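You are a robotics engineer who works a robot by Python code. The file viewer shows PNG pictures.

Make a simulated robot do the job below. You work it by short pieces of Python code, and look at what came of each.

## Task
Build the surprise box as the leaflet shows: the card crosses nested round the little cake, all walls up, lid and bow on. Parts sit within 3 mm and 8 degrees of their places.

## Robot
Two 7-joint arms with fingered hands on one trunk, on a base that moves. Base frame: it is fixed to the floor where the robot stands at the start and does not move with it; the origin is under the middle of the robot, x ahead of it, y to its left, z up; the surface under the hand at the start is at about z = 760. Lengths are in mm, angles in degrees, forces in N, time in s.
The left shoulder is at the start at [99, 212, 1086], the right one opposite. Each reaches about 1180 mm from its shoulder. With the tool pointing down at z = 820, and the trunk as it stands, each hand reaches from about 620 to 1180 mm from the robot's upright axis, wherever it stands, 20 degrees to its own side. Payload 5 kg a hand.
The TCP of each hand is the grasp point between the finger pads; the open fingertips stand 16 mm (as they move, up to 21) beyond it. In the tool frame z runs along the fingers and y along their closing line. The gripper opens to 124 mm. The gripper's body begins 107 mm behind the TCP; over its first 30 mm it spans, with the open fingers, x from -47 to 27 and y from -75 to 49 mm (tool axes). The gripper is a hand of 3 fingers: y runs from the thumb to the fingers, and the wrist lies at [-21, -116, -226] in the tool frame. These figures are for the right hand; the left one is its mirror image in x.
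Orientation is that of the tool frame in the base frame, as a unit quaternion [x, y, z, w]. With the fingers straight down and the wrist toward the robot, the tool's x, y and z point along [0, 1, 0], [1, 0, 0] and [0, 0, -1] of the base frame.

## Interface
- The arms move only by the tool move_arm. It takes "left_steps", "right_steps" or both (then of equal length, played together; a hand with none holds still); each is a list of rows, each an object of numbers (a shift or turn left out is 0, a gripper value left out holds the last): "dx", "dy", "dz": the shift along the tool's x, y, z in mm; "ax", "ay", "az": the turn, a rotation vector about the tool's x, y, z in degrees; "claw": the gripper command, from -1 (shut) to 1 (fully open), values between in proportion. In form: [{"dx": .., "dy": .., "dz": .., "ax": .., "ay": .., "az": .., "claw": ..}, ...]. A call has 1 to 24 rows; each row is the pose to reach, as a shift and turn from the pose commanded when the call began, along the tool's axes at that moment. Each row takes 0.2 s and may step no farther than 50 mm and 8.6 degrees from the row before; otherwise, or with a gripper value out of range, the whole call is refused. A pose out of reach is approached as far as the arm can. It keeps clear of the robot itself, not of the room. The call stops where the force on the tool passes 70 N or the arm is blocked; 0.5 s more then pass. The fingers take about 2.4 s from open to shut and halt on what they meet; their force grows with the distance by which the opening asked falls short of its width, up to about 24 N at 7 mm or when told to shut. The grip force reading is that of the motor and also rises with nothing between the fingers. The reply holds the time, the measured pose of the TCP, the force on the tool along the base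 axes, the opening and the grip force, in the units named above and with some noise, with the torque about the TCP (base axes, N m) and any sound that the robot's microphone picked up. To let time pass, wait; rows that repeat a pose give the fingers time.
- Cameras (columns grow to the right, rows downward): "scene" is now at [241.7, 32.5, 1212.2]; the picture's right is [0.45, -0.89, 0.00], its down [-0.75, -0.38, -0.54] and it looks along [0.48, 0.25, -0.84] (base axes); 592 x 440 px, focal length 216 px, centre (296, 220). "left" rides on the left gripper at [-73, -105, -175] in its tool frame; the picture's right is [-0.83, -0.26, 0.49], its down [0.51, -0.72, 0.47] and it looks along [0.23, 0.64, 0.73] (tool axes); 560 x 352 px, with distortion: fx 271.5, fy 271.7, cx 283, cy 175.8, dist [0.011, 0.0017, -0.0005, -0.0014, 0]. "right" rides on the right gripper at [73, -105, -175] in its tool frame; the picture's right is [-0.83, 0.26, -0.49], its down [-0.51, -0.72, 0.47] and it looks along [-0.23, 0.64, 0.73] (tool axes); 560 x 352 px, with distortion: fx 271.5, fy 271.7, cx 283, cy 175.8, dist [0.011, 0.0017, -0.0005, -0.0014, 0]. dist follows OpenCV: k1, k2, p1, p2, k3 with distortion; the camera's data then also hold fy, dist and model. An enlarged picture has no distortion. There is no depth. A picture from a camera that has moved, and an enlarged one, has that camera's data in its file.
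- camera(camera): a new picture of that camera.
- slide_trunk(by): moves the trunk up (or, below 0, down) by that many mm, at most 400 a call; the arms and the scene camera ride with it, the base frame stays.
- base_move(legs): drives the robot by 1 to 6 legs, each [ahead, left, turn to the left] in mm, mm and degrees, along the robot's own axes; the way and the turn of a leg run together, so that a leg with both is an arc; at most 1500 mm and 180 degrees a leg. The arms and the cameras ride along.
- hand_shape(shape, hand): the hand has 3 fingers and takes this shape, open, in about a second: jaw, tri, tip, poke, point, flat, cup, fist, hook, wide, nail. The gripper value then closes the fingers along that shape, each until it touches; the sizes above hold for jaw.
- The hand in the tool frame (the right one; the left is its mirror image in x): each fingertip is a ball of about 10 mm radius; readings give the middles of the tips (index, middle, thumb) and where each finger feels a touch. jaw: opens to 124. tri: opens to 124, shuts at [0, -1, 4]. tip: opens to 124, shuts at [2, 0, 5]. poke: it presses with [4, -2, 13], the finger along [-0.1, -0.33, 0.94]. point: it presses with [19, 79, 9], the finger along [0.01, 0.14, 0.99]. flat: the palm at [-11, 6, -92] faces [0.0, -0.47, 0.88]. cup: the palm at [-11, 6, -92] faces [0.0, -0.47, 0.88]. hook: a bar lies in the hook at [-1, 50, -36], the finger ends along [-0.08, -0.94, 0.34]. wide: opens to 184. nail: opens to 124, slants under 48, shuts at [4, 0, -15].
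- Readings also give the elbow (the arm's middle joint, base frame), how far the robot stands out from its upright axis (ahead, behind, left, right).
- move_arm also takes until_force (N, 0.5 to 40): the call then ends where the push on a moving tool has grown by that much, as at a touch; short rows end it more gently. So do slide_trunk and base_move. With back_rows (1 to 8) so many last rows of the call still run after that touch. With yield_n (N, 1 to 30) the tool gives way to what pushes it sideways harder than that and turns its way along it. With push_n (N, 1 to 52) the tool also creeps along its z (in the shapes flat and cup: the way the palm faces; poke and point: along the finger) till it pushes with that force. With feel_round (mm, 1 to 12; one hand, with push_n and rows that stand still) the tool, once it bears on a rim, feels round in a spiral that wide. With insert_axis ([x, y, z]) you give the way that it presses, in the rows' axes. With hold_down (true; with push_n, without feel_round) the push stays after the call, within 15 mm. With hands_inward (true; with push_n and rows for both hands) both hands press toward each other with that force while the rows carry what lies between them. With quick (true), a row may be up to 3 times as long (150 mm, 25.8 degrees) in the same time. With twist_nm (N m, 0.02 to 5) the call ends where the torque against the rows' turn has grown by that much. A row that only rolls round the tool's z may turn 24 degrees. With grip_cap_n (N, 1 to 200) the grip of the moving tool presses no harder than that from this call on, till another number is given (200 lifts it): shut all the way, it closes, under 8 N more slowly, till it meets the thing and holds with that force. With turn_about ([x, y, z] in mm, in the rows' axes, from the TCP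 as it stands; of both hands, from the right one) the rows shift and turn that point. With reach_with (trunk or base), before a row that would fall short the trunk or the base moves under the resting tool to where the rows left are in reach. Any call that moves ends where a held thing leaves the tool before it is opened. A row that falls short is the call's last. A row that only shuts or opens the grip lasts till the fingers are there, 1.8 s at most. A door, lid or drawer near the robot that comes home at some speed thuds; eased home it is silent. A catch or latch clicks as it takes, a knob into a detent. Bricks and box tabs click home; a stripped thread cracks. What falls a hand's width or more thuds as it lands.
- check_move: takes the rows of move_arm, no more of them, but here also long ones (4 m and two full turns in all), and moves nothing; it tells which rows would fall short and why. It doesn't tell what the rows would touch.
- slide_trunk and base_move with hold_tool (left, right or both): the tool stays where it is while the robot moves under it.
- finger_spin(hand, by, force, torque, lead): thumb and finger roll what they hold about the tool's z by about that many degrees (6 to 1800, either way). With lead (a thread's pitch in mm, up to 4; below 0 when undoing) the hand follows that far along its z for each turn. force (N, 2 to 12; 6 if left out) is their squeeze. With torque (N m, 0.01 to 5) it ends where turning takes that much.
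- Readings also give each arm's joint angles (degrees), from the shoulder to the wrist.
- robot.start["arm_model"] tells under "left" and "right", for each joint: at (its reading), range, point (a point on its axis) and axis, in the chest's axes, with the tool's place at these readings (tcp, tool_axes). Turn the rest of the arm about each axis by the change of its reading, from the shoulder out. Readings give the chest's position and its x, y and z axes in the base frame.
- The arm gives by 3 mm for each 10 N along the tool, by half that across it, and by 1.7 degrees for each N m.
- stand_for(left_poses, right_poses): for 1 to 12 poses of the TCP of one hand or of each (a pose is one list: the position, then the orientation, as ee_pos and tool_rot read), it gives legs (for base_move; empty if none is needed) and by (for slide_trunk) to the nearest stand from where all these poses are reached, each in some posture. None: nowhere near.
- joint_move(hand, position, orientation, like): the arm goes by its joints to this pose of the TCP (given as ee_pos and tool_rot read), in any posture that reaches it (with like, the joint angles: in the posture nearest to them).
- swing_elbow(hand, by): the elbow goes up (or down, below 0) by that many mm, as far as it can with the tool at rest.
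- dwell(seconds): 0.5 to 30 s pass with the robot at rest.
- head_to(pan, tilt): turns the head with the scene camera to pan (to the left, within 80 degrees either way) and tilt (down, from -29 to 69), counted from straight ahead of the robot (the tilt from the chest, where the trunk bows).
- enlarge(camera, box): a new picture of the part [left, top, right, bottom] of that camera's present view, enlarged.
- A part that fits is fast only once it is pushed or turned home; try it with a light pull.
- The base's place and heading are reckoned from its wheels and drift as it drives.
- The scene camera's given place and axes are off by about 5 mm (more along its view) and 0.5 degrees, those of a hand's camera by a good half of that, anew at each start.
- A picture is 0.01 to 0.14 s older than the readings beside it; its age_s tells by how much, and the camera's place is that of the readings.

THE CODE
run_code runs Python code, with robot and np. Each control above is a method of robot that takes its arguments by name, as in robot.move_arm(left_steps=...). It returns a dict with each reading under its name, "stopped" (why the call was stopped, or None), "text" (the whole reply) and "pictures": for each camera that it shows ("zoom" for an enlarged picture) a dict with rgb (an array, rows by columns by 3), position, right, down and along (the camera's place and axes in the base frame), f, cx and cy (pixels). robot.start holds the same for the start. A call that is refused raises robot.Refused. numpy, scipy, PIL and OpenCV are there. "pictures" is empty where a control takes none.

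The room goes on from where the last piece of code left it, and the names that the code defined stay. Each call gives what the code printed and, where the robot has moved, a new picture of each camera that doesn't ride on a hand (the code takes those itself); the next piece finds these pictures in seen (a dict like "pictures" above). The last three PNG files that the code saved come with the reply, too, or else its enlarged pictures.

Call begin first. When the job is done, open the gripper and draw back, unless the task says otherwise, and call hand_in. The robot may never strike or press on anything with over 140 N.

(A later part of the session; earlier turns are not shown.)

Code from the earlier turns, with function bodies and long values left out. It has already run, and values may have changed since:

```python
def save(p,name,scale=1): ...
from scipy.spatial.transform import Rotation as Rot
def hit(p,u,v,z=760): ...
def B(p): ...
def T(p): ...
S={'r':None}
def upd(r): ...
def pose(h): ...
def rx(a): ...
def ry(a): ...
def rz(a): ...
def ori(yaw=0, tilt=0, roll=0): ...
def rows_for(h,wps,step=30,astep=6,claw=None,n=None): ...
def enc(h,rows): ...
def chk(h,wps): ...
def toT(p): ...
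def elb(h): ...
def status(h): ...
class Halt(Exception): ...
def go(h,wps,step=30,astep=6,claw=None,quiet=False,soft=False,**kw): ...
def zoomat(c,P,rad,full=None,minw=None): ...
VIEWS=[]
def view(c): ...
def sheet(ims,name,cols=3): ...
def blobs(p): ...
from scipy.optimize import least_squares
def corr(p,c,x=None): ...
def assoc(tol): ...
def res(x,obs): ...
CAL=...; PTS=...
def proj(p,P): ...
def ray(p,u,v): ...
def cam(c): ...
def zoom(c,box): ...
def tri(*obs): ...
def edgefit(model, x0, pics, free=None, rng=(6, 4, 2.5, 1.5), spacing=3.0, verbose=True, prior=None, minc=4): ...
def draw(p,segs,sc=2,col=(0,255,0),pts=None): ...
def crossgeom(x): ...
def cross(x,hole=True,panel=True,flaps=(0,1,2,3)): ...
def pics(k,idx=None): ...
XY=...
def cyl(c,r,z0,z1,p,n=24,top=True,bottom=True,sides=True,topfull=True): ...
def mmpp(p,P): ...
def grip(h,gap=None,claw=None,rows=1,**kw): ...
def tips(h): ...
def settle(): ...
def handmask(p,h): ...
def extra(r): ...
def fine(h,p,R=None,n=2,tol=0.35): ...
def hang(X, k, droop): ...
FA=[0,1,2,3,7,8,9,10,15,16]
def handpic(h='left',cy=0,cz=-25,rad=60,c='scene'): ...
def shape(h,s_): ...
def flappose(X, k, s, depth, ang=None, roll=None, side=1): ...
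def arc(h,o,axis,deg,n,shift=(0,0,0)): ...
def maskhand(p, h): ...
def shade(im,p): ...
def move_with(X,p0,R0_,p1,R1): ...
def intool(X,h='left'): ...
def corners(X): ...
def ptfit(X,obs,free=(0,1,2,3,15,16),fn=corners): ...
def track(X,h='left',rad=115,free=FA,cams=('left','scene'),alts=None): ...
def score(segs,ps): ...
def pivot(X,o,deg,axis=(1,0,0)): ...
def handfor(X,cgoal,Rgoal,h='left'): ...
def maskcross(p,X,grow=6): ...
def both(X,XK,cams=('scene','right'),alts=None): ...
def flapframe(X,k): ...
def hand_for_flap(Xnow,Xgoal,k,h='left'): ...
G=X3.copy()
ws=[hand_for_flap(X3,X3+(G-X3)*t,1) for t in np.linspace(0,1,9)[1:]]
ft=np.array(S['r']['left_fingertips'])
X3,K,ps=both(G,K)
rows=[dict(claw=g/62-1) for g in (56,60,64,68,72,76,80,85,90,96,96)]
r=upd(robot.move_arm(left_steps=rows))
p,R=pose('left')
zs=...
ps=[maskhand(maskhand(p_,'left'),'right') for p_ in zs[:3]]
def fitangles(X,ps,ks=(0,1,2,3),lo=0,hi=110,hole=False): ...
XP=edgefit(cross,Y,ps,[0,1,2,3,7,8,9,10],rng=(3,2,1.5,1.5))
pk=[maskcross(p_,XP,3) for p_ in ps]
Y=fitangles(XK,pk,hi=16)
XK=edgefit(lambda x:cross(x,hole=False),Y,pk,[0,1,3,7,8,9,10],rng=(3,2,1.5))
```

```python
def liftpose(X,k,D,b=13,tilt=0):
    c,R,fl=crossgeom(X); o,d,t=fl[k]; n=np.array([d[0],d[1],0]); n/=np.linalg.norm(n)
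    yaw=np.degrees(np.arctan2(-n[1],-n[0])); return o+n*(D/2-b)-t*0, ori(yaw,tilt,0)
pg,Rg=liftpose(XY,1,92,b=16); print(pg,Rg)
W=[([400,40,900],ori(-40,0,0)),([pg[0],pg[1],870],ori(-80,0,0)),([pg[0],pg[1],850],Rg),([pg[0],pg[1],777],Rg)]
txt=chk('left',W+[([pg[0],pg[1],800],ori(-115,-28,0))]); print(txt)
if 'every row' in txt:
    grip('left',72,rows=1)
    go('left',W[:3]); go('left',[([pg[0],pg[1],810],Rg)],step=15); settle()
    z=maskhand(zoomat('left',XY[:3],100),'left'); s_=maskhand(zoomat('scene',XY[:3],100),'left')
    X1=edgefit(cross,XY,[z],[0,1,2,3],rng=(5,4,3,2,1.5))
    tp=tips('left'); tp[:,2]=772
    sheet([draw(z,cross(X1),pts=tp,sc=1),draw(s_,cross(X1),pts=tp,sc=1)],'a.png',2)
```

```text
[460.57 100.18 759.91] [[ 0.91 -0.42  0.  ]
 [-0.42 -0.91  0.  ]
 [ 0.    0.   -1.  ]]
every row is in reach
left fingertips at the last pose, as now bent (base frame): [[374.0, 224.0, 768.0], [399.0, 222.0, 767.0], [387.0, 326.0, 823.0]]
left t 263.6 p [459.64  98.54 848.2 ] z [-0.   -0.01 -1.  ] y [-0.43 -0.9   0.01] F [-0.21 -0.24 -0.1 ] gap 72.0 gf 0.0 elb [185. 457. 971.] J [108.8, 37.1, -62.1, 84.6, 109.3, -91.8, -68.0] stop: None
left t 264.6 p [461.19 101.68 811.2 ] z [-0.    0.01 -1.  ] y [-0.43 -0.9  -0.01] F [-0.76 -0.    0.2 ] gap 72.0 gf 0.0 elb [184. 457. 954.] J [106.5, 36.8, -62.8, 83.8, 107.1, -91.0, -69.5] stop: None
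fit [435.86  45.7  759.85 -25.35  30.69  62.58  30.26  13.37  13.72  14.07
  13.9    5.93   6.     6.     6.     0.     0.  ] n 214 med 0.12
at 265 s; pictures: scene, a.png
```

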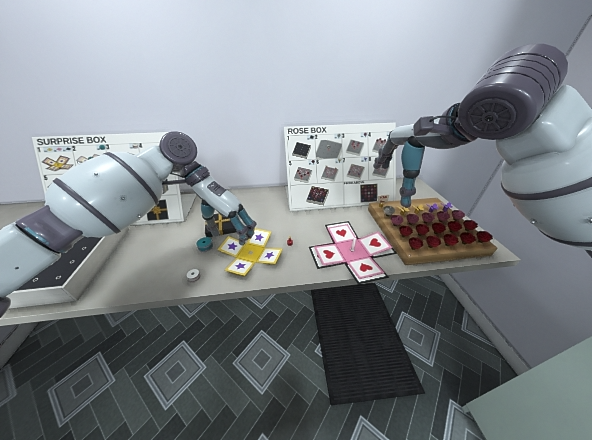

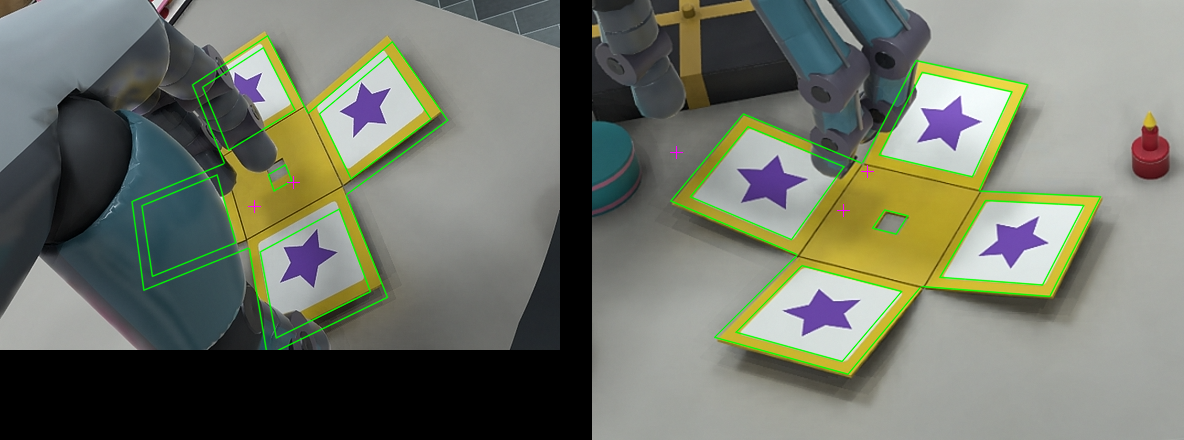

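```python
def search(X,ps,model=cross,rng=8,st=1.0,zr=(0,)):
    segs=model(X); best=None
    for dz in zr:
        for du in np.arange(-rng,rng+.1,st):
            for dv in np.arange(-rng,rng+.1,st):
                sc=score(segs+np.array([du,dv,dz]),ps)
                if best is None or sc>best[0]: best=(sc,du,dv,dz)
    Y=X.copy(); Y[:3]+=best[1:]; return Y
X1=search(XY,[z]); print(X1[:3])
X1=edgefit(cross,X1,[z],[0,1,2,3],rng=(2,1.5,1.5))
s2=zoomat('scene',tips('left').mean(0),60)
sheet([draw(z,cross(X1),pts=tips('left'),sc=1),draw(s2,None,pts=tips('left'),sc=1)],'a.png',2)
```

```text
[433.85  40.21 759.91]
fit [433.38  40.43 759.53 -25.12  30.69  62.58  30.26  13.37  13.72  14.07
  13.9    5.93   6.     6.     6.     0.     0.  ] n 261 med 0.07
at 265 s; pictures: a.png
```

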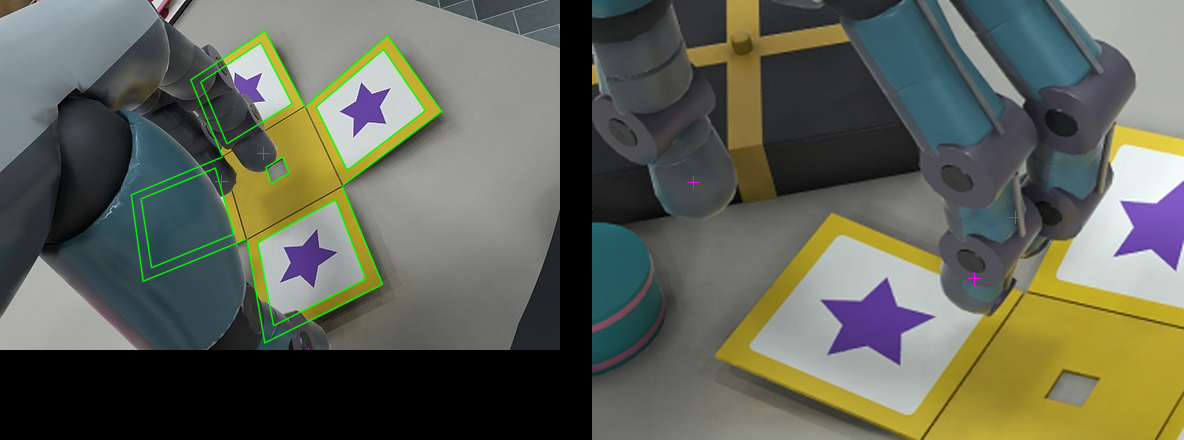

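```python
tp=tips('left')
def ball(p,P,r):
    d=P-p['position']; d/=np.linalg.norm(d); a=np.cross(d,[0,0,1.]); a/=np.linalg.norm(a); b=np.cross(d,a)
    A=np.linspace(0,2*np.pi,25); Q=[P+r*(a*np.cos(t)+b*np.sin(t)) for t in A]; return [(Q[i],Q[i+1]) for i in range(24)]
a=zoomat('left',tp[0],30); b=zoomat('scene',tp[0],30); c=zoomat('scene',tp[2],30); d=zoomat('scene',XY[:3],100)
X2=edgefit(cross,XY,[maskhand(d,'left')],[0,1,3],rng=(2,1.5))
sheet([draw(a,ball(a,tp[0],9.5)+ball(a,tp[1],9.5),sc=1),draw(b,ball(b,tp[0],9.5),sc=1),draw(c,ball(c,tp[2],11),sc=1),draw(d,cross(X2),sc=1)],'a.png',2)
p,R=pose('left'); f=toT(robot.camera(camera='left')['pictures']['left']); print(R.T@(f['position']-p),R.T@f['along'])
```

```text
fit [435.06  45.01 759.91 -25.01  30.69  62.58  30.26  13.37  13.72  14.07
  13.9    5.93   6.     6.     6.     0.     0.  ] n 473 med 0.08
[ -71.27 -102.01 -174.97] [0.23 0.64 0.73]
at 265 s; pictures: a.png
```

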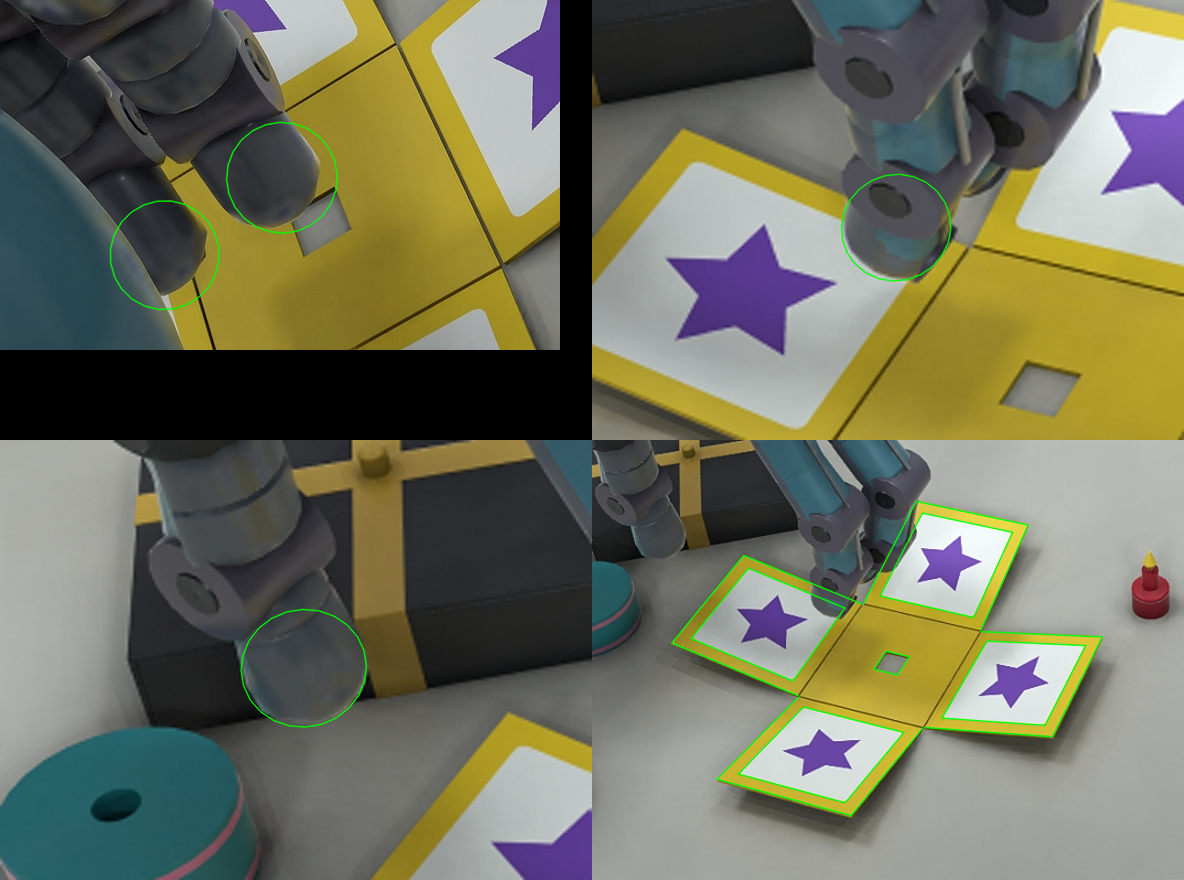

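```python
for v in VIEWS:
    if v['cam']!='scene':
        p_,R_=v['pose']; f_=v['full']; Rc=np.stack([f_['right'],f_['down'],f_['along']],1)
        print(v['cam'],R_.T@(f_['position']-p_),Rot.from_matrix(R_.T@Rc).as_euler('xyz',degrees=True))
Rc=np.stack([f['right'],f['down'],f['along']],1); print(Rot.from_matrix(R.T@Rc).as_euler('xyz',degrees=True))
```

```text
right [  73.04 -104.35 -174.94] [ 32.95  29.54 162.6 ]
right [  73.25 -104.23 -173.91] [ 32.66  29.42 162.47]
right [  73.76 -105.67 -173.33] [ 33.01  29.42 162.69]
right [  72.44 -103.55 -173.67] [ 32.75  29.4  162.49]
right [  73.29 -104.44 -172.84] [ 32.88  29.5  162.59]
right [  72.42 -104.86 -173.32] [ 32.85  29.5  162.49]
right [  71.92 -103.9  -173.08] [ 32.8   29.56 162.42]
left [ -74.45 -105.36 -176.7 ] [  32.86  -29.45 -162.66]
left [ -73.75 -104.42 -174.89] [  32.69  -29.45 -162.47]
left [ -72.36 -105.86 -175.85] [  32.91  -29.49 -162.62]
left [ -74.36 -105.   -175.78] [  32.84  -29.57 -162.59]
left [ -76.18 -102.67 -176.41] [  32.59  -29.4  -162.51]
left [ -74.54 -104.81 -175.36] [  32.73  -29.46 -162.46]
left [ -73.8  -105.77 -174.65] [  32.83  -29.41 -162.36]
left [ -74.25 -103.62 -174.27] [  32.71  -29.4  -162.49]
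left [ -73.98 -103.87 -175.42] [  32.67  -29.42 -162.38]
left [ -72.27 -104.35 -175.35] [  32.89  -29.54 -162.58]
[  32.69  -29.26 -162.46]
at 265 s; pictures: none, as the robot has not moved
```

```python
MOUNT={}
for h in ('left','right'):
    P_=[];Q_=[]
    for v in VIEWS:
        if v['cam']==h:
            p_,R_=v['pose']; f_=v['full']; P_.append(R_.T@(f_['position']-p_)); Q_.append(R_.T@np.stack([f_['right'],f_['down'],f_['along']],1))
    MOUNT[h]=(np.mean(P_,0),Rot.from_matrix(Q_).mean().as_matrix())
def tie(p,h,ps):
    q=dict(p); q['position']=ps[0]+ps[1]@MOUNT[h][0]; q['right'],q['down'],q['along']=(ps[1]@MOUNT[h][1]).T; return q
# add the present view (yellow only; it has not moved)
zz=toT(robot.enlarge(camera='left',box=[180,60,500,261])['pictures']['zoom'])
VIEWS.append(dict(cam='left',full=f,z={'yellow':zz},pose=pose('left'),b={'yellow':blobs(zz)})); print(VIEWS[-1]['b'])
for v in VIEWS:
    if 'z0' not in v: v['z0']=v['z']
    if v['cam']!='scene': v['z']={k:tie(z_,v['cam'],v['pose']) for k,z_ in v['z0'].items()}
CAL0={k:v.copy() for k,v in CAL.items()}; PXO=0.5
for tol in (6,2):
    obs=assoc(tol)
    sol=least_squares(res,np.r_[CAL['left'],CAL['right'],CAL['scene'],PTS.ravel()],args=(obs,),loss='soft_l1',f_scale=0.3)
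    x=sol.x; CAL=dict(left=x[:6],right=x[6:12],scene=x[12:18]); PTS=x[18:].reshape(-1,3)
    e=sol.fun[:-18].reshape(-1,2); print(len(obs),'median',np.median(np.linalg.norm(e,axis=1)),'cost',sol.cost,CAL)
for vi in range(len(VIEWS)):
    m=[i for i,o in enumerate(obs) if o[0]==vi]; print(vi,VIEWS[vi]['cam'],len(m),e[m].mean(0),e[m].std(0))
print(PTS[:4].mean(0),PTS[12:16].mean(0),PTS[16:].mean(0))
```

```text
{'yellow': [('purple', np.float64(277.75749861846367), np.float64(174.37120916494578), np.int64(961)), ('purple', np.float64(222.48048436153596), np.float64(314.5858254972842), np.int64(1150)), ('red', np.float64(79.0198524021876), np.float64(68.70994667467986), np.int64(86)), ('red', np.float64(90.24648878223589), np.float64(84.93600084656131), np.int64(51))]}
266 median 0.3609578943910694 cost 28.630803714944438 {'left': array([-2.78,  2.19, -4.73,  0.13, -0.04,  0.12]), 'right': array([ 3.75, -0.34, -0.93, -0.36,  0.11, -0.17]), 'scene': array([ 0.77, -9.52, -4.05, -0.21, -0.32, -0.19])}
261 median 0.3615618169950222 cost 25.104683285462162 {'left': array([-3.18,  2.22, -4.82,  0.14, -0.02,  0.1 ]), 'right': array([ 3.84, -0.63, -1.06, -0.36,  0.1 , -0.17]), 'scene': array([ 0.78, -9.77, -4.13, -0.21, -0.33, -0.19])}
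0 right 15 [ 0.37 -0.04] [0.29 0.12]
1 right 14 [-0.13  0.19] [0.15 0.15]
2 right 11 [-1.02 -0.38] [0.35 0.26]
3 right 7 [-0.37  1.14] [0.28 0.21]
4 right 11 [ 0.56 -0.37] [0.17 0.09]
5 right 12 [-0.08 -0.35] [0.07 0.22]
6 right 13 [0.18 0.96] [0.3  0.33]
7 left 8 [ 0.13 -0.3 ] [0.21 0.16]
8 left 14 [ 0.19 -0.02] [0.14 0.1 ]
9 left 8 [-0.22  0.17] [0.14 0.17]
10 left 6 [-0.73 -0.06] [0.16 0.22]
11 left 4 [-0.02 -1.19] [0.03 0.22]
12 left 14 [0.14 0.35] [0.07 0.2 ]
13 left 9 [ 0.41 -0.13] [0.2  0.11]
14 left 13 [ 0.01 -0.24] [0.42 0.26]
15 left 13 [-0.02  0.41] [0.09 0.22]
16 left 7 [-0.99 -0.12] [0.26 0.2 ]
17 scene 20 [-0.04  0.09] [0.11 0.08]
18 scene 20 [ 0.08 -0.22] [0.24 0.15]
19 scene 20 [-0.23  0.13] [0.17 0.09]
20 scene 20 [ 0.22 -0.04] [0.12 0.09]
21 left 2 [-0.71 -0.17] [0.02 0.18]
[ 400.85 -258.87  777.37] [432.9   45.19 770.6 ] [719.15  54.01 773.41]
at 265 s; pictures: 577_zoom.png
```

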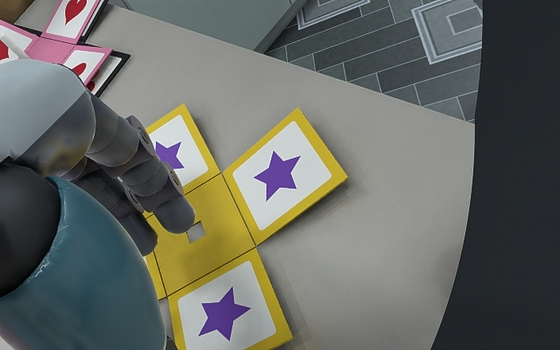

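```python
def fix(p,c):
    q=toT(p)
    if c!='scene': q=tie(q,c,pose(c))
    q=corr(q,c); q['cam']=c; return q
def cam(c): return fix(robot.camera(camera=c)['pictures'][c],c)
def zoom(c,box): return fix(robot.enlarge(camera=c,box=[float(b) for b in box])['pictures']['zoom'],c)
for al in (0,0.3,0.6,1.0):
    for v in VIEWS:
        if v['cam']!='scene':
            v['z']={}
            for k,z_ in v['z0'].items():
                q=tie(z_,v['cam'],v['pose'])
                for kk in ('position','right','down','along'): q[kk]=q[kk]*(1-al)+z_[kk]*al
                v['z'][k]=q
    s2=least_squares(res,x,args=(obs,),loss='soft_l1',f_scale=0.3); print(al,s2.cost,s2.x[:18],s2.x[18:].reshape(-1,3)[12:16].mean(0))
a=zoomat('left',tp[0],30); b=zoomat('scene',tp[0],30); z=maskhand(zoomat('left',XY[:3],100),'left'); d=maskhand(zoomat('scene',XY[:3],100),'left')
X1=edgefit(cross,search(XY,[z],rng=5),[z],[0,1,2,3],rng=(2,1.5)); X2=edgefit(cross,search(XY,[d],rng=5),[d],[0,1,3],rng=(2,1.5))
sheet([draw(a,ball(a,tp[0],9.5)+ball(a,tp[1],9.5),sc=1),draw(b,ball(b,tp[0],9.5),sc=1)],'a.png',2)
```

```text
0 25.104683285071673 [-3.18  2.22 -4.82  0.14 -0.02  0.1   3.84 -0.63 -1.06 -0.36  0.1  -0.17
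  0.78 -9.77 -4.13 -0.21 -0.33 -0.19] [432.9   45.19 770.6 ]
0.3 18.694512982462808 [-2.94  1.91 -4.52  0.07 -0.02  0.09  3.85 -0.49 -0.4  -0.4   0.06 -0.16
  1.07 -9.61 -4.01 -0.22 -0.34 -0.18] [432.99  45.14 769.98]
0.6 20.766001136680224 [-2.78  1.57 -4.08 -0.    0.03  0.08  4.05 -0.28  0.26 -0.47  0.02 -0.14
  1.38 -9.28 -3.86 -0.24 -0.34 -0.18] [433.12  44.86 769.1 ]
1.0 34.73205641058854 [-3.37  1.07 -4.   -0.11  0.12  0.08  4.68 -0.58  0.73 -0.56 -0.08 -0.13
  1.65 -9.25 -3.78 -0.27 -0.35 -0.18] [433.11  44.88 768.57]
fit [432.64  44.61 761.99 -25.12  30.69  62.58  30.26  13.37  13.72  14.07
  13.9    5.93   6.     6.     6.     0.     0.  ] n 268 med 0.1
fit [436.14  45.65 759.91 -24.99  30.69  62.58  30.26  13.37  13.72  14.07
  13.9    5.93   6.     6.     6.     0.     0.  ] n 472 med 0.11
at 265 s; pictures: a.png
```

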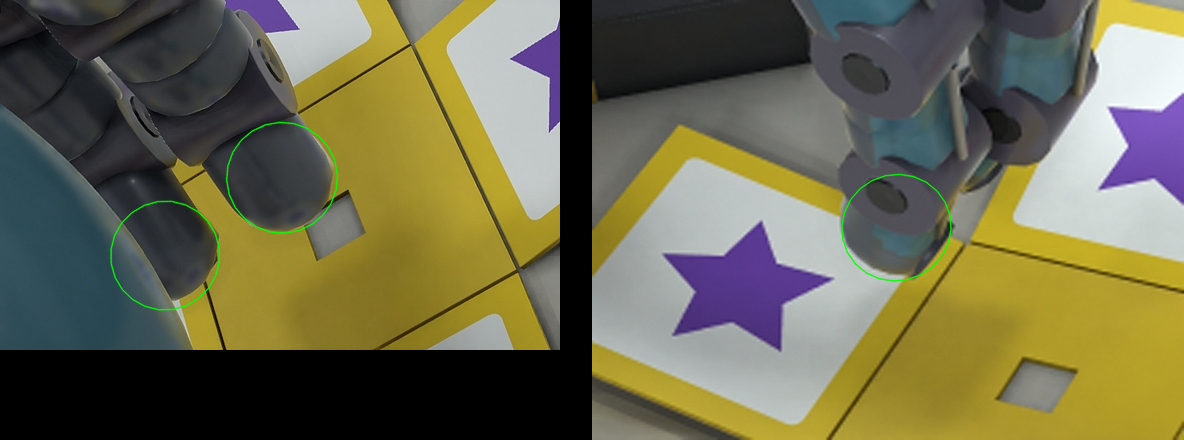

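```python
XY=X1.copy()
pg,Rg=liftpose(XY,1,92,b=16,tilt=-0.5)
pg=pg-Rg[:,0]*3
go('left',[([pg[0],pg[1],792],Rg)],step=10)
fine('left',[pg[0],pg[1],786],Rg)
r=go('left',[([pg[0],pg[1],773],Rg)],step=1.0,until_force=1.5)
p,R=pose('left'); go('left',[(p+[0,0,-0.8],R)]); r=settle(); extra(r); print(T(r['left_mean force']),tips('left'))
r=grip('left',45,rows=3,grip_cap_n=1.5); status('left'); print(tips('left'),T(r['left_mean force']))
s_=zoomat('scene',pg,70); z=zoomat('left',pg,70)
sheet([draw(z,None,pts=tips('left'),sc=1),draw(s_,None,pts=tips('left'),sc=1)],'a.png',2)
```

```text
left t 266.0 p [456.32 101.47 791.2 ] z [ 0.    0.01 -1.  ] y [-0.42 -0.91 -0.01] F [-0.18  0.08 -0.5 ] gap 72.0 gf 0.1 elb [177. 464. 947.] J [105.6, 37.8, -64.1, 85.3, 106.7, -88.5, -69.6] stop: None
left t 268.8 p [454.38 100.99 785.5 ] z [ 0.    0.01 -1.  ] y [-0.43 -0.9  -0.01] F [ 0.12 -0.49 -0.2 ] gap 72.0 gf 0.0 elb [178. 459. 944.] J [105.2, 37.7, -64.1, 85.3, 106.5, -88.5, -70.2] stop: None
  >> left_touch: [-, [10.1, 44.9, 16.7], -] | stopped in row 11 (left hand): the force on the tool changed by as much as was asked; the commanded pose now lies on the row's line, as far along as the tool got
left t 271.4 p [454.61  99.48 777.3 ] z [ 0.    0.01 -1.  ] y [-0.43 -0.9  -0.01] F [ 0.83 -0.35  0.4 ] gap 71.7 gf 0.1 elb [175. 461. 938.] J [104.6, 37.5, -64.1, 85.0, 106.1, -88.3, -70.7] stop: stopped in row 11 (left hand): the force on the tool changed by as much as was asked; the commanded pose now lies on the row's line, as far along as the tool got
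  >> left_touch: [-, [10.7, 44.7, 15.9], -]
left t 271.8 p [454.57  99.39 777.2 ] z [ 0.    0.01 -1.  ] y [-0.43 -0.9  -0.01] F [-0.51  0.33  1.8 ] gap 71.7 gf 0.2 elb [175. 461. 938.] J [104.6, 37.5, -64.1, 85.0, 106.1, -88.2, -70.7] stop: None
  >> left_touch: [-, [10.4, 43.9, 16.6], -]
[ 0.   -0.07  2.03] [[426.92  62.17 771.84]
 [449.8   51.37 771.33]
 [475.02 141.74 773.48]]
  >> left_touch: [[-14.0, 35.6, 16.6], -, [0.3, -30.9, 0.0]]
left t 273.6 p [454.59  99.7  776.9 ] z [ 0.    0.01 -1.  ] y [-0.43 -0.9  -0.01] F [-0.12 -0.28  1.3 ] gap 54.9 gf 1.2 elb [175. 461. 938.] J [104.6, 37.5, -64.1, 84.9, 106.1, -88.3, -70.7] stop: None
[[431.54  72.48 771.85]
 [454.24  61.76 771.49]
 [471.98 136.98 772.63]] [0.08 0.35 1.87]
at 274 s; pictures: scene, a.png
```

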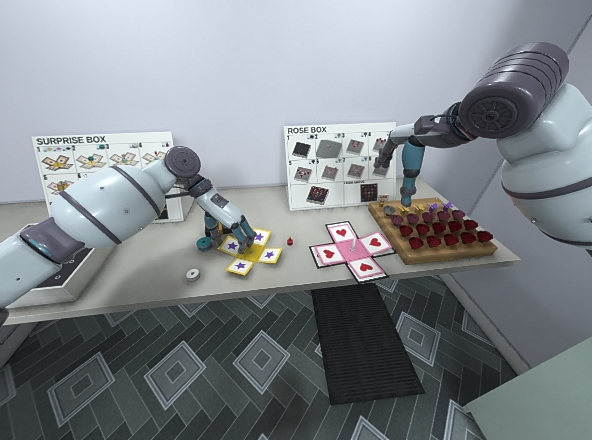

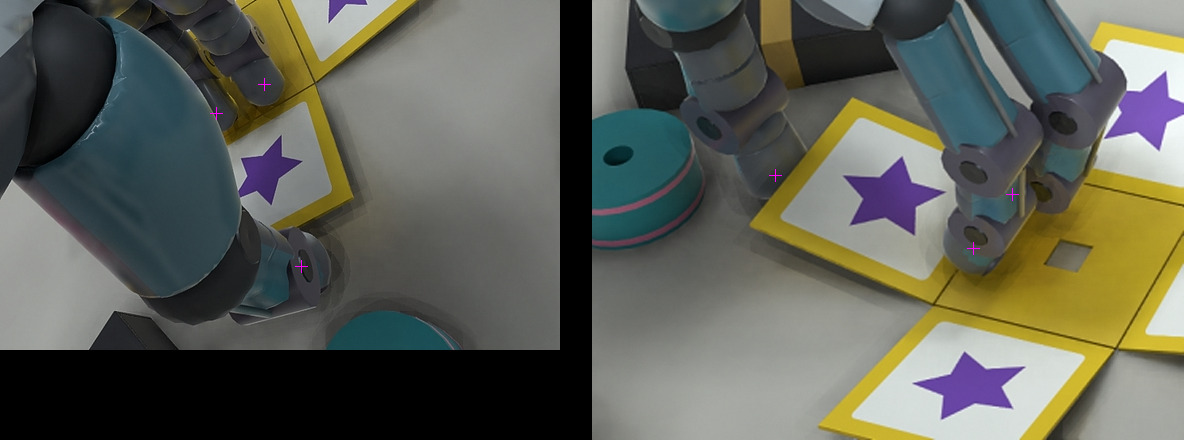

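```python
o=tips('left')[:2].mean(0); ax=pose('left')[1][:,0].copy(); ax[2]=0; ax/=np.linalg.norm(ax)
w=arc('left',o,ax,26,9)
r=go('left',w,claw=42/62-1,soft=True,push_n=2.5,grip_cap_n=1.5)
print(tips('left'))
s_=zoomat('scene',pg,70)
g=r['left_finger_gap']
p,R=pose('left')
# open so that the fingers do not drag: lift 2 mm first
r=go('left',[(p+[0,0,2.5],R,(g+14)/62-1),(p+[0,0,3],R,(g+14)/62-1),(p+[0,0,3],R,(g+14)/62-1)],soft=True)
p,R=pose('left')
go('left',[(p-R[:,2]*45,R)],step=10,soft=True,grip_cap_n=200); settle()
z=maskhand(zoomat('left',XY[:3],100),'left'); d=maskhand(zoomat('scene',XY[:3],100),'left')
Y=XY.copy(); Y[8]=40; Y=search(Y,[z,d],model=lambda x:cross(x,flaps=(0,2,3)),rng=8); Y=fitangles(Y,[z,d],ks=(1,),hi=70)
X1=edgefit(cross,Y,[z,d],[0,1,3,7,8,9,10],rng=(3,2,1.5))
sheet([draw(s_,None,sc=1),draw(z,cross(X1),sc=1),draw(d,cross(X1),sc=1)],'a.png',3)
```

```text
>> left_touch: [[-13.2, 31.7, 15.6], [9.3, 29.0, 14.9], [0.2, -27.6, -2.0]]
left t 276.1 p [453.65  94.67 789.1 ] z [ 0.19  0.4  -0.9 ] y [-0.38 -0.81 -0.44] F [-1.88 -0.07  1.9 ] gap 46.6 gf 1.3 elb [204. 435. 982.] J [111.9, 34.2, -73.0, 93.4, 87.3, -93.2, -57.2] stop: None
[[436.45  76.03 771.11]
 [456.96  63.69 771.36]
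 [467.32 126.06 801.99]]
  >> left_touch: [[-12.7, 38.1, 16.4], -, -]
left t 277.2 p [454.51  94.63 792.7 ] z [ 0.19  0.4  -0.9 ] y [-0.38 -0.81 -0.44] F [0.37 0.61 2.7 ] gap 57.3 gf 0.0 elb [205. 436. 981.] J [112.1, 34.2, -72.9, 93.5, 87.4, -93.5, -57.1] stop: None
left t 278.6 p [444.62  76.45 830.7 ] z [ 0.19  0.4  -0.9 ] y [-0.37 -0.81 -0.44] F [ 0.28 -0.12  0.7 ] gap 61.3 gf 0.1 elb [210. 427. 999.] J [114.2, 32.8, -71.4, 94.7, 89.0, -96.1, -54.2] stop: None
fit [434.04  42.88 761.99 -22.58  30.69  62.58  30.26  14.62  45.93  15.21
  14.67   5.93   6.     6.     6.     0.     0.  ] n 670 med 0.19
at 279 s; pictures: scene, a.png
```

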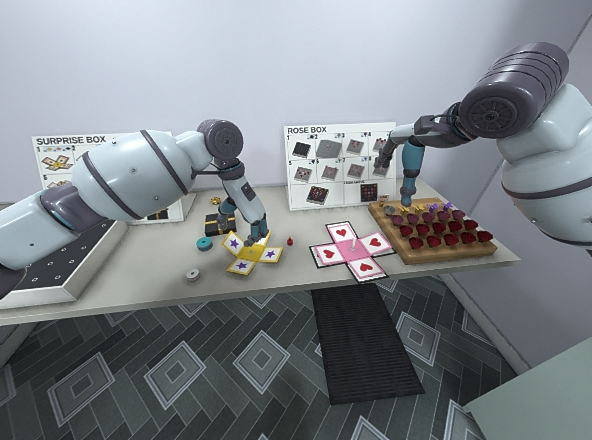

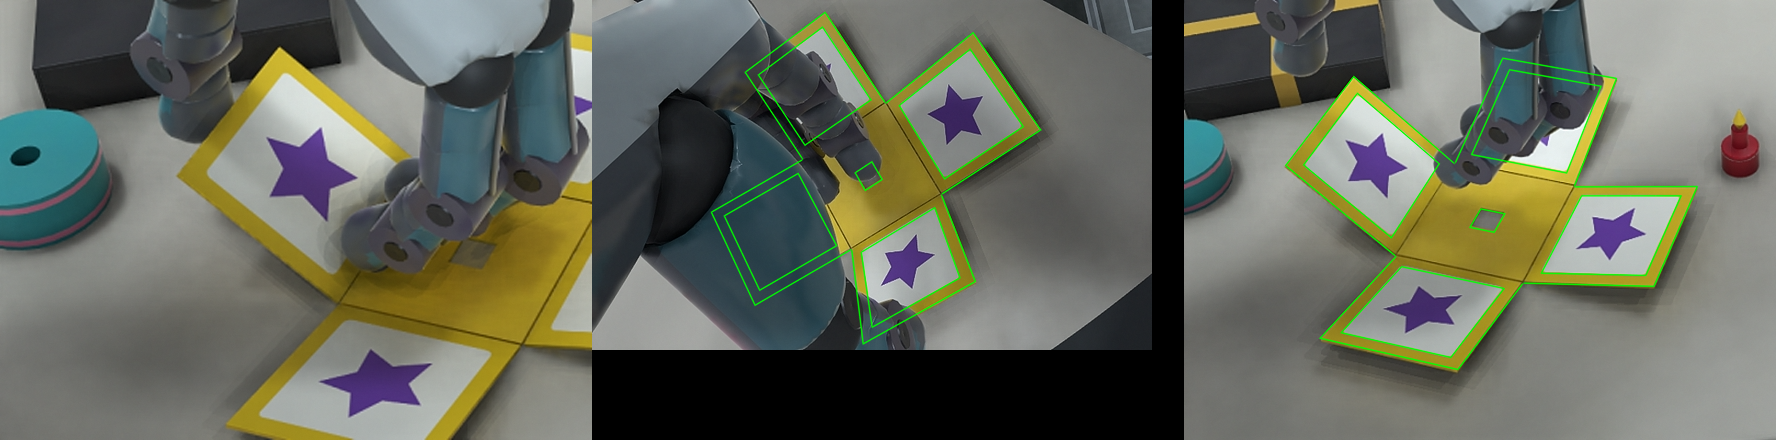

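```python
XY=X1.copy()
pg,Rg=flappose(XY,1,41,13,roll=43); print(pg,Rg)
W=[([440,80,880],ori(-100,-10,0)),([440,80,890],ori(-60,0,15)),(pg-Rg[:,2]*70,Rg),(pg,Rg)]
txt=chk('left',W); print(txt)
if 'every row' in txt:
    go('left',W[:3],claw=80/62-1); go('left',[(pg-Rg[:,2]*45,Rg)],step=15); settle()
    z=maskhand(zoomat('left',XY[:3],100),'left'); s_=maskhand(zoomat('scene',XY[:3],100),'left')
    X1=edgefit(cross,search(XY,[z],rng=4),[z],[0,1,2,3,8],rng=(2,1.5))
    sheet([draw(z,cross(X1),sc=1),draw(s_,cross(X1),sc=1)],'a.png',2)
```

```text
[459.13 103.23 784.89] [[ 0.28  0.92  0.26]
 [ 0.68 -0.38  0.63]
 [ 0.68  0.   -0.73]]
every row is in reach
left fingertips at the last pose, as now bent (base frame): [[422.0, 272.0, 776.0], [422.0, 290.0, 793.0], [341.0, 277.0, 783.0]]
left t 283.5 p [441.51  59.41 836.8 ] z [ 0.26  0.63 -0.73] y [ 0.92 -0.38  0.  ] F [-0.44  0.51  0.4 ] gap 79.5 gf 0.1 elb [214. 409. 963.] J [110.3, 31.0, -79.9, 118.6, 23.2, -107.0, 35.2] stop: None
left t 284.3 p [447.07  75.84 817.4 ] z [ 0.26  0.63 -0.73] y [ 0.92 -0.38 -0.01] F [-0.09  0.04 -0.3 ] gap 79.5 gf 0.1 elb [202. 427. 955.] J [108.9, 32.8, -80.3, 118.1, 22.3, -104.6, 34.7] stop: None
fit [433.87  42.99 760.77 -22.92  30.69  62.58  30.26  14.62  44.55  15.21
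  14.67   5.93   6.     6.     6.     0.     0.  ] n 459 med 0.14
at 285 s; pictures: scene, a.png
```

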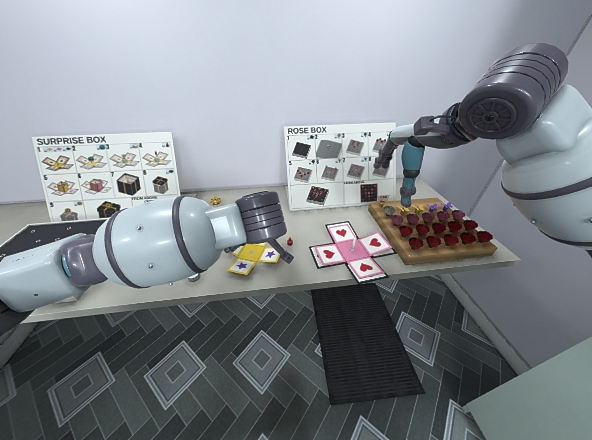

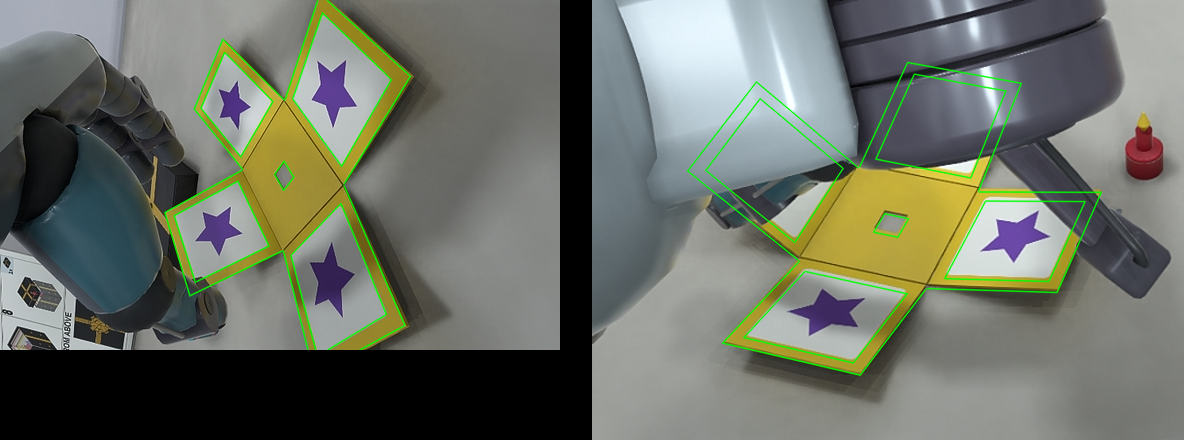

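```python
XY=X1.copy()
pg,Rg=flappose(XY,1,41,13,roll=43); pg+=Rg[:,1]*1.5
go('left',[(pg-Rg[:,2]*12,Rg)],step=12)
r=go('left',[(pg,Rg)],step=2,until_force=2)
fine('left',pg,Rg,n=1); print(tips('left'))
r=grip('left',claw=-1,rows=2,grip_cap_n=6); status('left')
r=grip('left',claw=-1,rows=3,grip_cap_n=22); status('left'); print(r['left_fingertips'])
X3,ps=track(XY,rad=100,cams=('left',),free=[0,1,2,3,8,15,16],alts=[XY,pivot(XY,XY[:3],3,Rg[:,1]),pivot(XY,XY[:3],-3,Rg[:,0])]); print(intool(X3))
sheet([draw(p_,cross(X3)) for p_ in ps],'a.png',1)
```

```text
left t 285.7 p [456.55  94.85 791.3 ] z [ 0.26  0.63 -0.73] y [ 0.92 -0.38  0.  ] F [-0.32 -1.27 -1.2 ] gap 79.5 gf 0.0 elb [191. 445. 948.] J [107.6, 35.1, -81.8, 117.3, 20.2, -101.0, 35.2] stop: None
left t 287.4 p [462.35 104.67 784.1 ] z [ 0.27  0.63 -0.73] y [ 0.92 -0.39  0.  ] F [-0.24  0.21  0.6 ] gap 79.5 gf 0.0 elb [186. 449. 943.] J [107.1, 36.1, -81.9, 117.0, 19.7, -99.2, 34.6] stop: None
left t 288.9 p [461.9  101.81 782.8 ] z [ 0.27  0.63 -0.73] y [ 0.92 -0.39  0.  ] F [-0.83  0.35 -0.1 ] gap 79.5 gf 0.1 elb [185. 445. 939.] J [106.9, 36.0, -82.0, 117.1, 19.5, -99.2, 34.8] stop: None
[[506.12  80.32 771.95]
 [513.14  96.29 789.9 ]
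 [416.38 124.07 780.27]]
  >> left_touch: [[-9.7, 28.7, -12.1], [15.6, 29.0, -12.7], [0.1, -30.7, -9.6]]
left t 291.0 p [461.9  101.81 782.8 ] z [ 0.27  0.63 -0.73] y [ 0.92 -0.39  0.  ] F [0.22 0.01 0.  ] gap 40.0 gf 5.9 elb [185. 445. 939.] J [106.9, 36.0, -82.0, 117.1, 19.5, -99.2, 34.7] stop: None
  >> left_touch: [[-10.4, 29.3, -13.1], [15.4, 28.9, -16.4], [-0.4, -31.7, -19.7]]
left t 291.9 p [461.99 101.78 782.9 ] z [ 0.27  0.63 -0.73] y [ 0.92 -0.39  0.  ] F [-0.62 -0.17 -0.5 ] gap 33.0 gf 22.1 elb [185. 445. 939.] J [106.9, 36.0, -82.0, 117.1, 19.5, -99.2, 34.8] stop: None
[[-8.5, 24.4, 3.4], [15.6, 15.7, 4.6], [-0.4, -28.9, 3.7]]
fit [420.79  39.65 769.93 -23.84  30.69  62.58  30.26  14.62  56.86  15.21
  14.67   5.93   6.     6.     6.     1.15   4.06] n 278 med 0.25
(array([-62.4 , -13.53, -40.6 ]), array([-174.16,   43.47,  -94.7 ]))
at 292 s; pictures: scene, a.png
```

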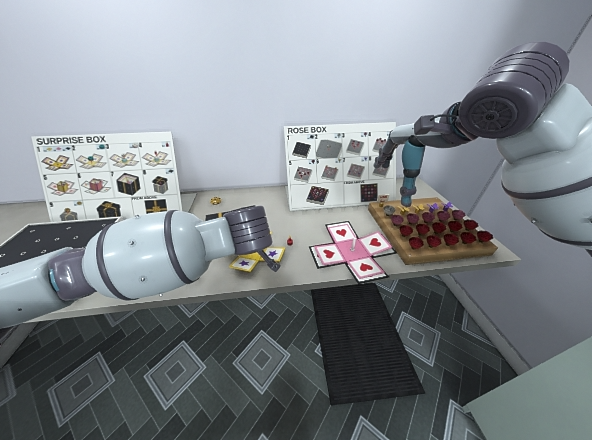

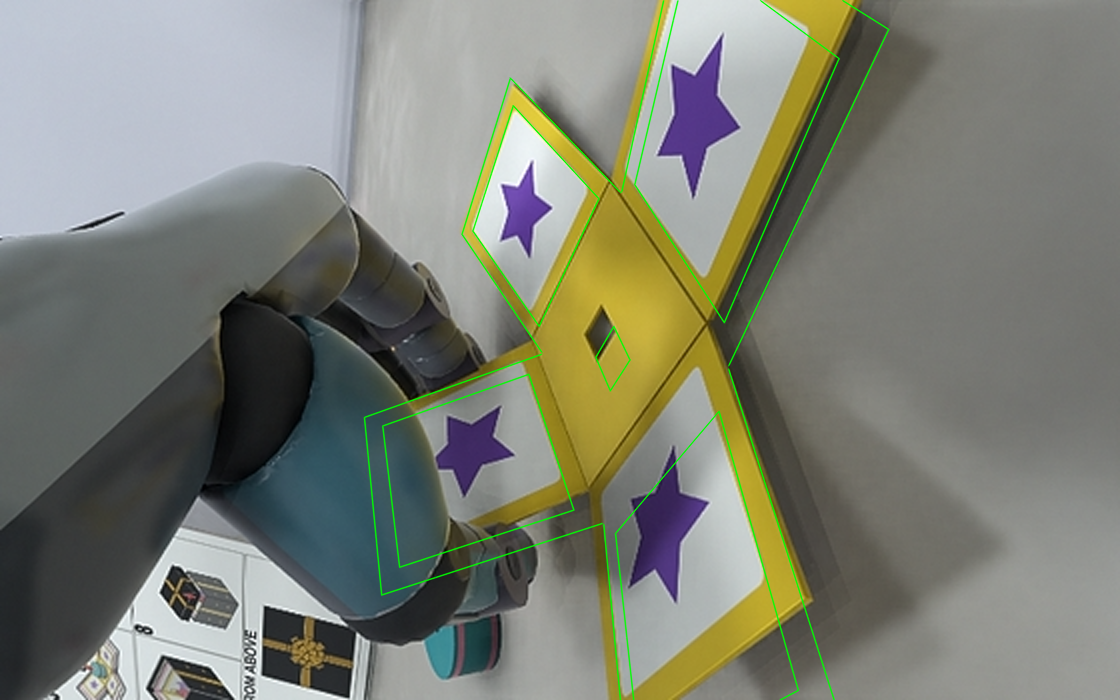

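```python
p,R=pose('left'); o=p+R@[-2,0,-15]
R1=ori(-22.9,4,0)
ws=[]
for t in np.linspace(0,1,13)[1:]:
    Rt=R@Rot.from_rotvec(Rot.from_matrix(R.T@R1).as_rotvec()*t).as_matrix()
    ws.append((o+np.array([0,0,40*t])-Rt@[-2,0,-15],Rt))
r=go('left',ws,soft=True); r=settle(); extra(r)
def from_touch(X,k,s0,crease,h='left'):
    tch=np.array(S['r'][h+'_touch'],float); p,R=pose(h); A,Bm,C=[p+R@t for t in tch]
    d=Bm-A; d/=np.linalg.norm(d); t=C-A; t-=d*(t@d); t/=np.linalg.norm(t); n=np.cross(d,t)
    o=A+t*X[6]-d*s0+n*0.75
    Y=X.copy(); Y[7+k]=crease; o0,F0=flapframe(Y,k); return move_with(Y,o0,F0,o,np.stack([d,t,n],1))
print(S['r'].get('left_touch'))
Y=from_touch(XY,1,32,-4); print(Y)
X3,ps=track(Y,rad=100,cams=('left','scene'),alts=[search(pivot(Y,pose('left')[0],a,R1[:,1]),[maskhand(zoomat('left',Y[:3],100),'left')],rng=6,st=2) for a in (-3,0,3)]); print('lowest',cross(X3)[...,2].min(),intool(X3))
sheet([draw(p_,cross(X3),sc=1) for p_ in ps],'a.png',2)
```

```text
>> left_touch: [[-9.9, 28.7, -14.3], [14.8, 30.0, -19.0], [-0.3, -31.1, -20.4]]
left t 294.7 p [457.98  92.83 816.6 ] z [ 0.06 -0.03 -1.  ] y [ 0.92 -0.38  0.07] F [-0.63 -0.71  0.2 ] gap 32.7 gf 21.7 elb [118. 524. 933.] J [99.1, 47.6, -61.1, 116.1, 51.0, -72.4, 40.5] stop: None
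  >> left_touch: [[-9.6, 28.3, -14.1], [14.8, 30.0, -19.2], [-0.1, -31.3, -20.9]]
[[-9.6, 28.3, -14.1], [14.8, 30.0, -19.2], [-0.1, -31.3, -20.9]]
[425.72  31.61 819.38 -24.82  30.69  62.58  30.26  14.62  -4.    15.21
  14.67   5.93   6.     6.     6.    14.6   -5.47]
fit [430.91  28.75 823.7  -25.27  30.69  62.58  30.26  16.46  -4.45  12.
  11.75   5.93   6.     6.     6.    13.64  -4.82] n 257 med 0.51
lowest 812.4159214807756 (array([-69.62,  -0.  ,  -6.6 ]), array([-175.4 ,  -14.94,  -93.3 ]))
at 295 s; pictures: scene, a.png
```

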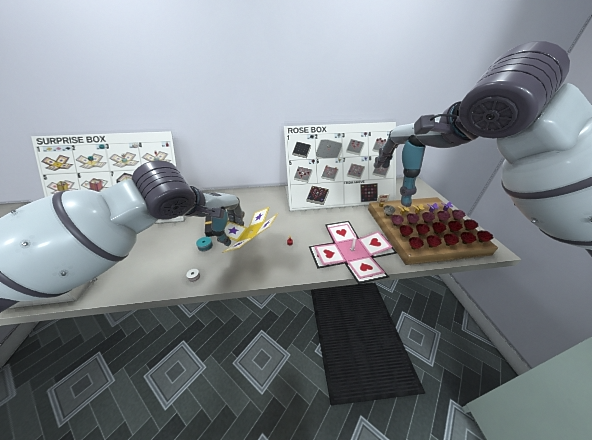

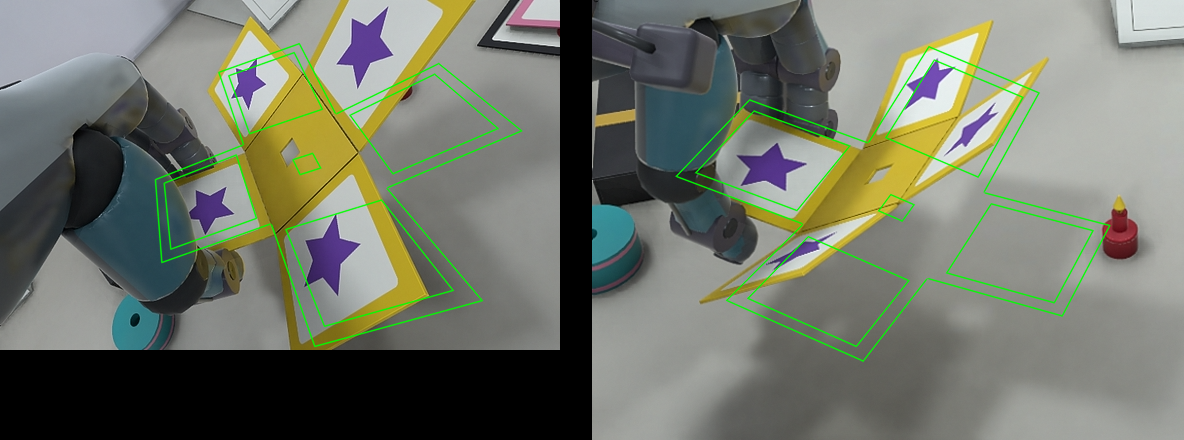

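```python
Y=from_touch(XY,1,32,44)
ps=[maskhand(zoomat(c,Y[:3],100),'left') for c in ('left','scene')]
Y=search(Y,ps,rng=6,st=1.5,zr=(-3,0,3))
X3=edgefit(cross,Y,ps,[0,1,2,3,8,15,16],rng=(4,3,2,1.5)); X3=edgefit(cross,X3,ps,FA,rng=(2,1.5)); print(intool(X3))
W=[handfor(X3,[430,20,860],rz(-35)@rx(-22)),handfor(X3,[420,-100,865],rz(-60)@rx(-12)),handfor(X3,[402,-260,860],rz(-84)@rx(-5))]
print(W[-1]); print(chk('left',W+[handfor(X3,[402,-260,765],rz(-84))]))
sheet([draw(p_,cross(X3),sc=1) for p_ in ps],'a.png',2)
```

```text
fit [428.76  34.26 845.2  -21.21  30.69  62.58  30.26  14.62  41.51  15.21
  14.67   5.93   6.     6.     6.   -28.13  13.57] n 796 med 0.23
fit [428.76  34.3  845.61 -21.06  30.69  62.58  30.26  13.48  41.63  15.64
  12.43   5.93   6.     6.     6.   -28.61  13.28] n 796 med 0.17
(array([-65.51,  -2.61, -28.77]), array([-173.82,   30.72,  -92.63]))
(array([ 473.36, -254.95,  862.9 ]), array([[ 0.89,  0.1 ,  0.44],
       [ 0.13, -0.99, -0.04],
       [ 0.43,  0.09, -0.9 ]]))
every row is in reach
left fingertips at the last pose, as now bent (base frame): [[541.0, -75.0, 768.0], [553.0, -56.0, 779.0], [521.0, -25.0, 769.0]]
at 295 s; pictures: scene, a.png
```

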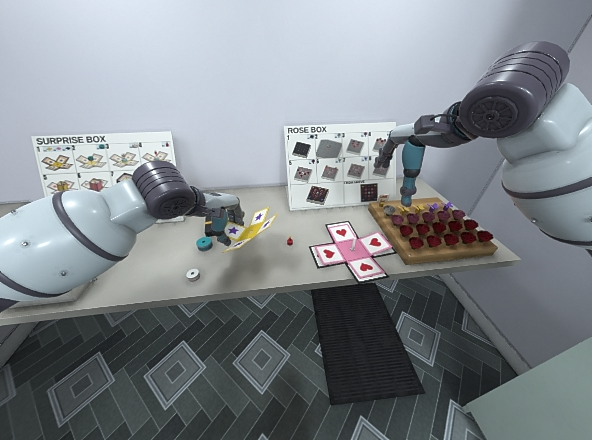

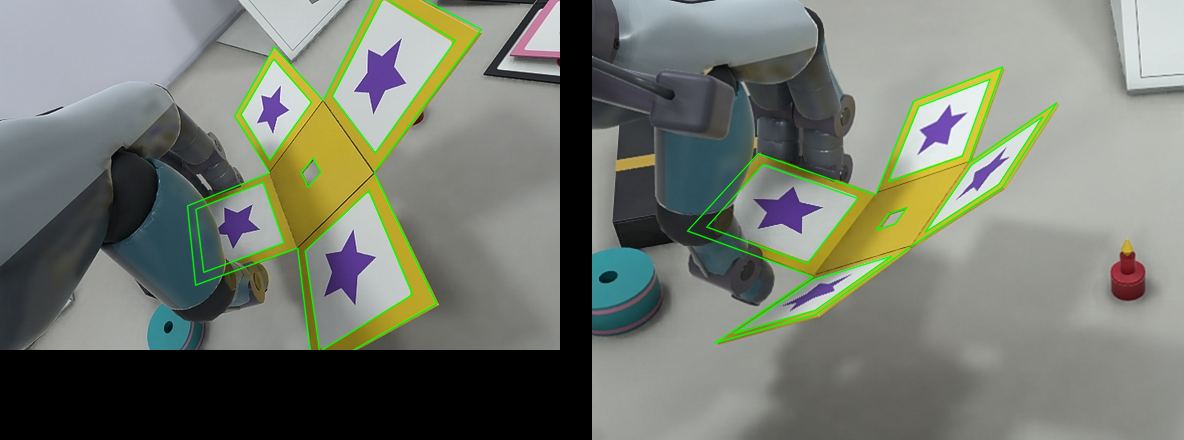

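```python
go('right',[([430,-400,1080],ori(0,10))],step=20)
p,R=pose('left')
for w in W: go('left',[w],step=14,astep=3)
settle()
Y=move_with(X3,p,R,*pose('left'))
X3,ps=track(Y,rad=110,cams=('left','right'),alts=[hang(Y,1,d) for d in (0,3,6,9)],free=[0,1,2,3,8,15,16]); print('lowest',cross(X3)[...,2].min(),intool(X3))
ps.append(zoomat('scene',[402,-260,810],130))
sheet([draw(p_,cross(X3),sc=1,pts=[[402,-260,810]]) for p_ in ps],'a.png',3)
```

```text
>> left_touch: [[-10.0, 29.0, -13.5], [14.2, 29.6, -19.0], [0.1, -31.4, -21.1]]
  >> left_touch: [[-9.2, 29.7, -14.1], [14.3, 30.4, -19.5], [-1.0, -31.1, -20.4]]
  >> left_touch: [[-9.6, 28.7, -13.9], [15.2, 29.8, -19.5], [0.3, -30.5, -21.0]]
  >> left_touch: [[-10.0, 29.1, -13.7], [15.9, 30.4, -18.7], [0.2, -30.9, -20.8]]
  >> left_touch: [[-9.9, 29.3, -13.9], [15.5, 29.4, -19.7], [0.1, -30.7, -21.7]]
  >> left_touch: [[-10.1, 28.0, -13.8], [15.0, 30.2, -20.3], [0.2, -30.5, -21.4]]
  >> left_touch: [[-10.2, 28.8, -14.5], [17.5, 29.7, -20.5], [-0.4, -31.2, -20.8]]
right t 300.0 p [ 429.14 -399.43 1080.3 ] z [ 0.18  0.   -0.98] y [ 0.98 -0.    0.18] F [ 1.31 -0.23 -0.3 ] gap 123.9 gf 0.0 elb [  38. -626.  970.] J [96.1, 58.6, -20.8, 115.0, 59.7, -97.1, 32.1] stop: None
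  >> left_touch: [[-9.9, 28.6, -14.5], [16.6, 29.9, -19.3], [-0.2, -30.5, -20.9]]
left t 301.4 p [472.42  75.41 841.4 ] z [ 0.16  0.08 -0.98] y [ 0.83 -0.55  0.09] F [-0.39 -0.16  0.6 ] gap 32.7 gf 21.8 elb [139. 516. 953.] J [103.8, 45.3, -64.0, 115.0, 50.8, -72.2, 29.2] stop: None
  >> left_touch: [[-11.3, 28.9, -14.6], [16.5, 31.6, -20.1], [-1.5, -30.7, -20.5]]
left t 304.0 p [481.53 -67.95 861.1 ] z [ 0.32  0.08 -0.94] y [ 0.5  -0.86  0.1 ] F [ 0.21 -0.52  0.  ] gap 32.9 gf 22.2 elb [205. 420. 958.] J [108.7, 32.1, -68.6, 109.0, 52.9, -67.2, 9.3] stop: None
  >> left_touch: [[-11.5, 28.7, -13.6], [16.3, 30.8, -19.8], [0.2, -30.5, -21.5]]
left t 307.3 p [ 473.56 -253.59  861.2 ] z [ 0.44 -0.03 -0.9 ] y [ 0.11 -0.99  0.09] F [-0.04 -0.09  0.1 ] gap 32.6 gf 22.4 elb [259. 286. 964.] J [112.0, 15.1, -73.6, 96.6, 57.7, -58.6, -10.0] stop: None
fit [ 403.37 -259.64  854.45  -84.54   30.69   62.58   30.26   13.48   36.66
   15.64   12.43    5.93    6.      6.      6.     -0.82    1.35] n 603 med 0.17
lowest 853.3211680130834 (array([-66.3 ,  -2.08, -24.61]), array([-174.79,   27.14,  -93.21]))
at 308 s; pictures: scene, a.png
```

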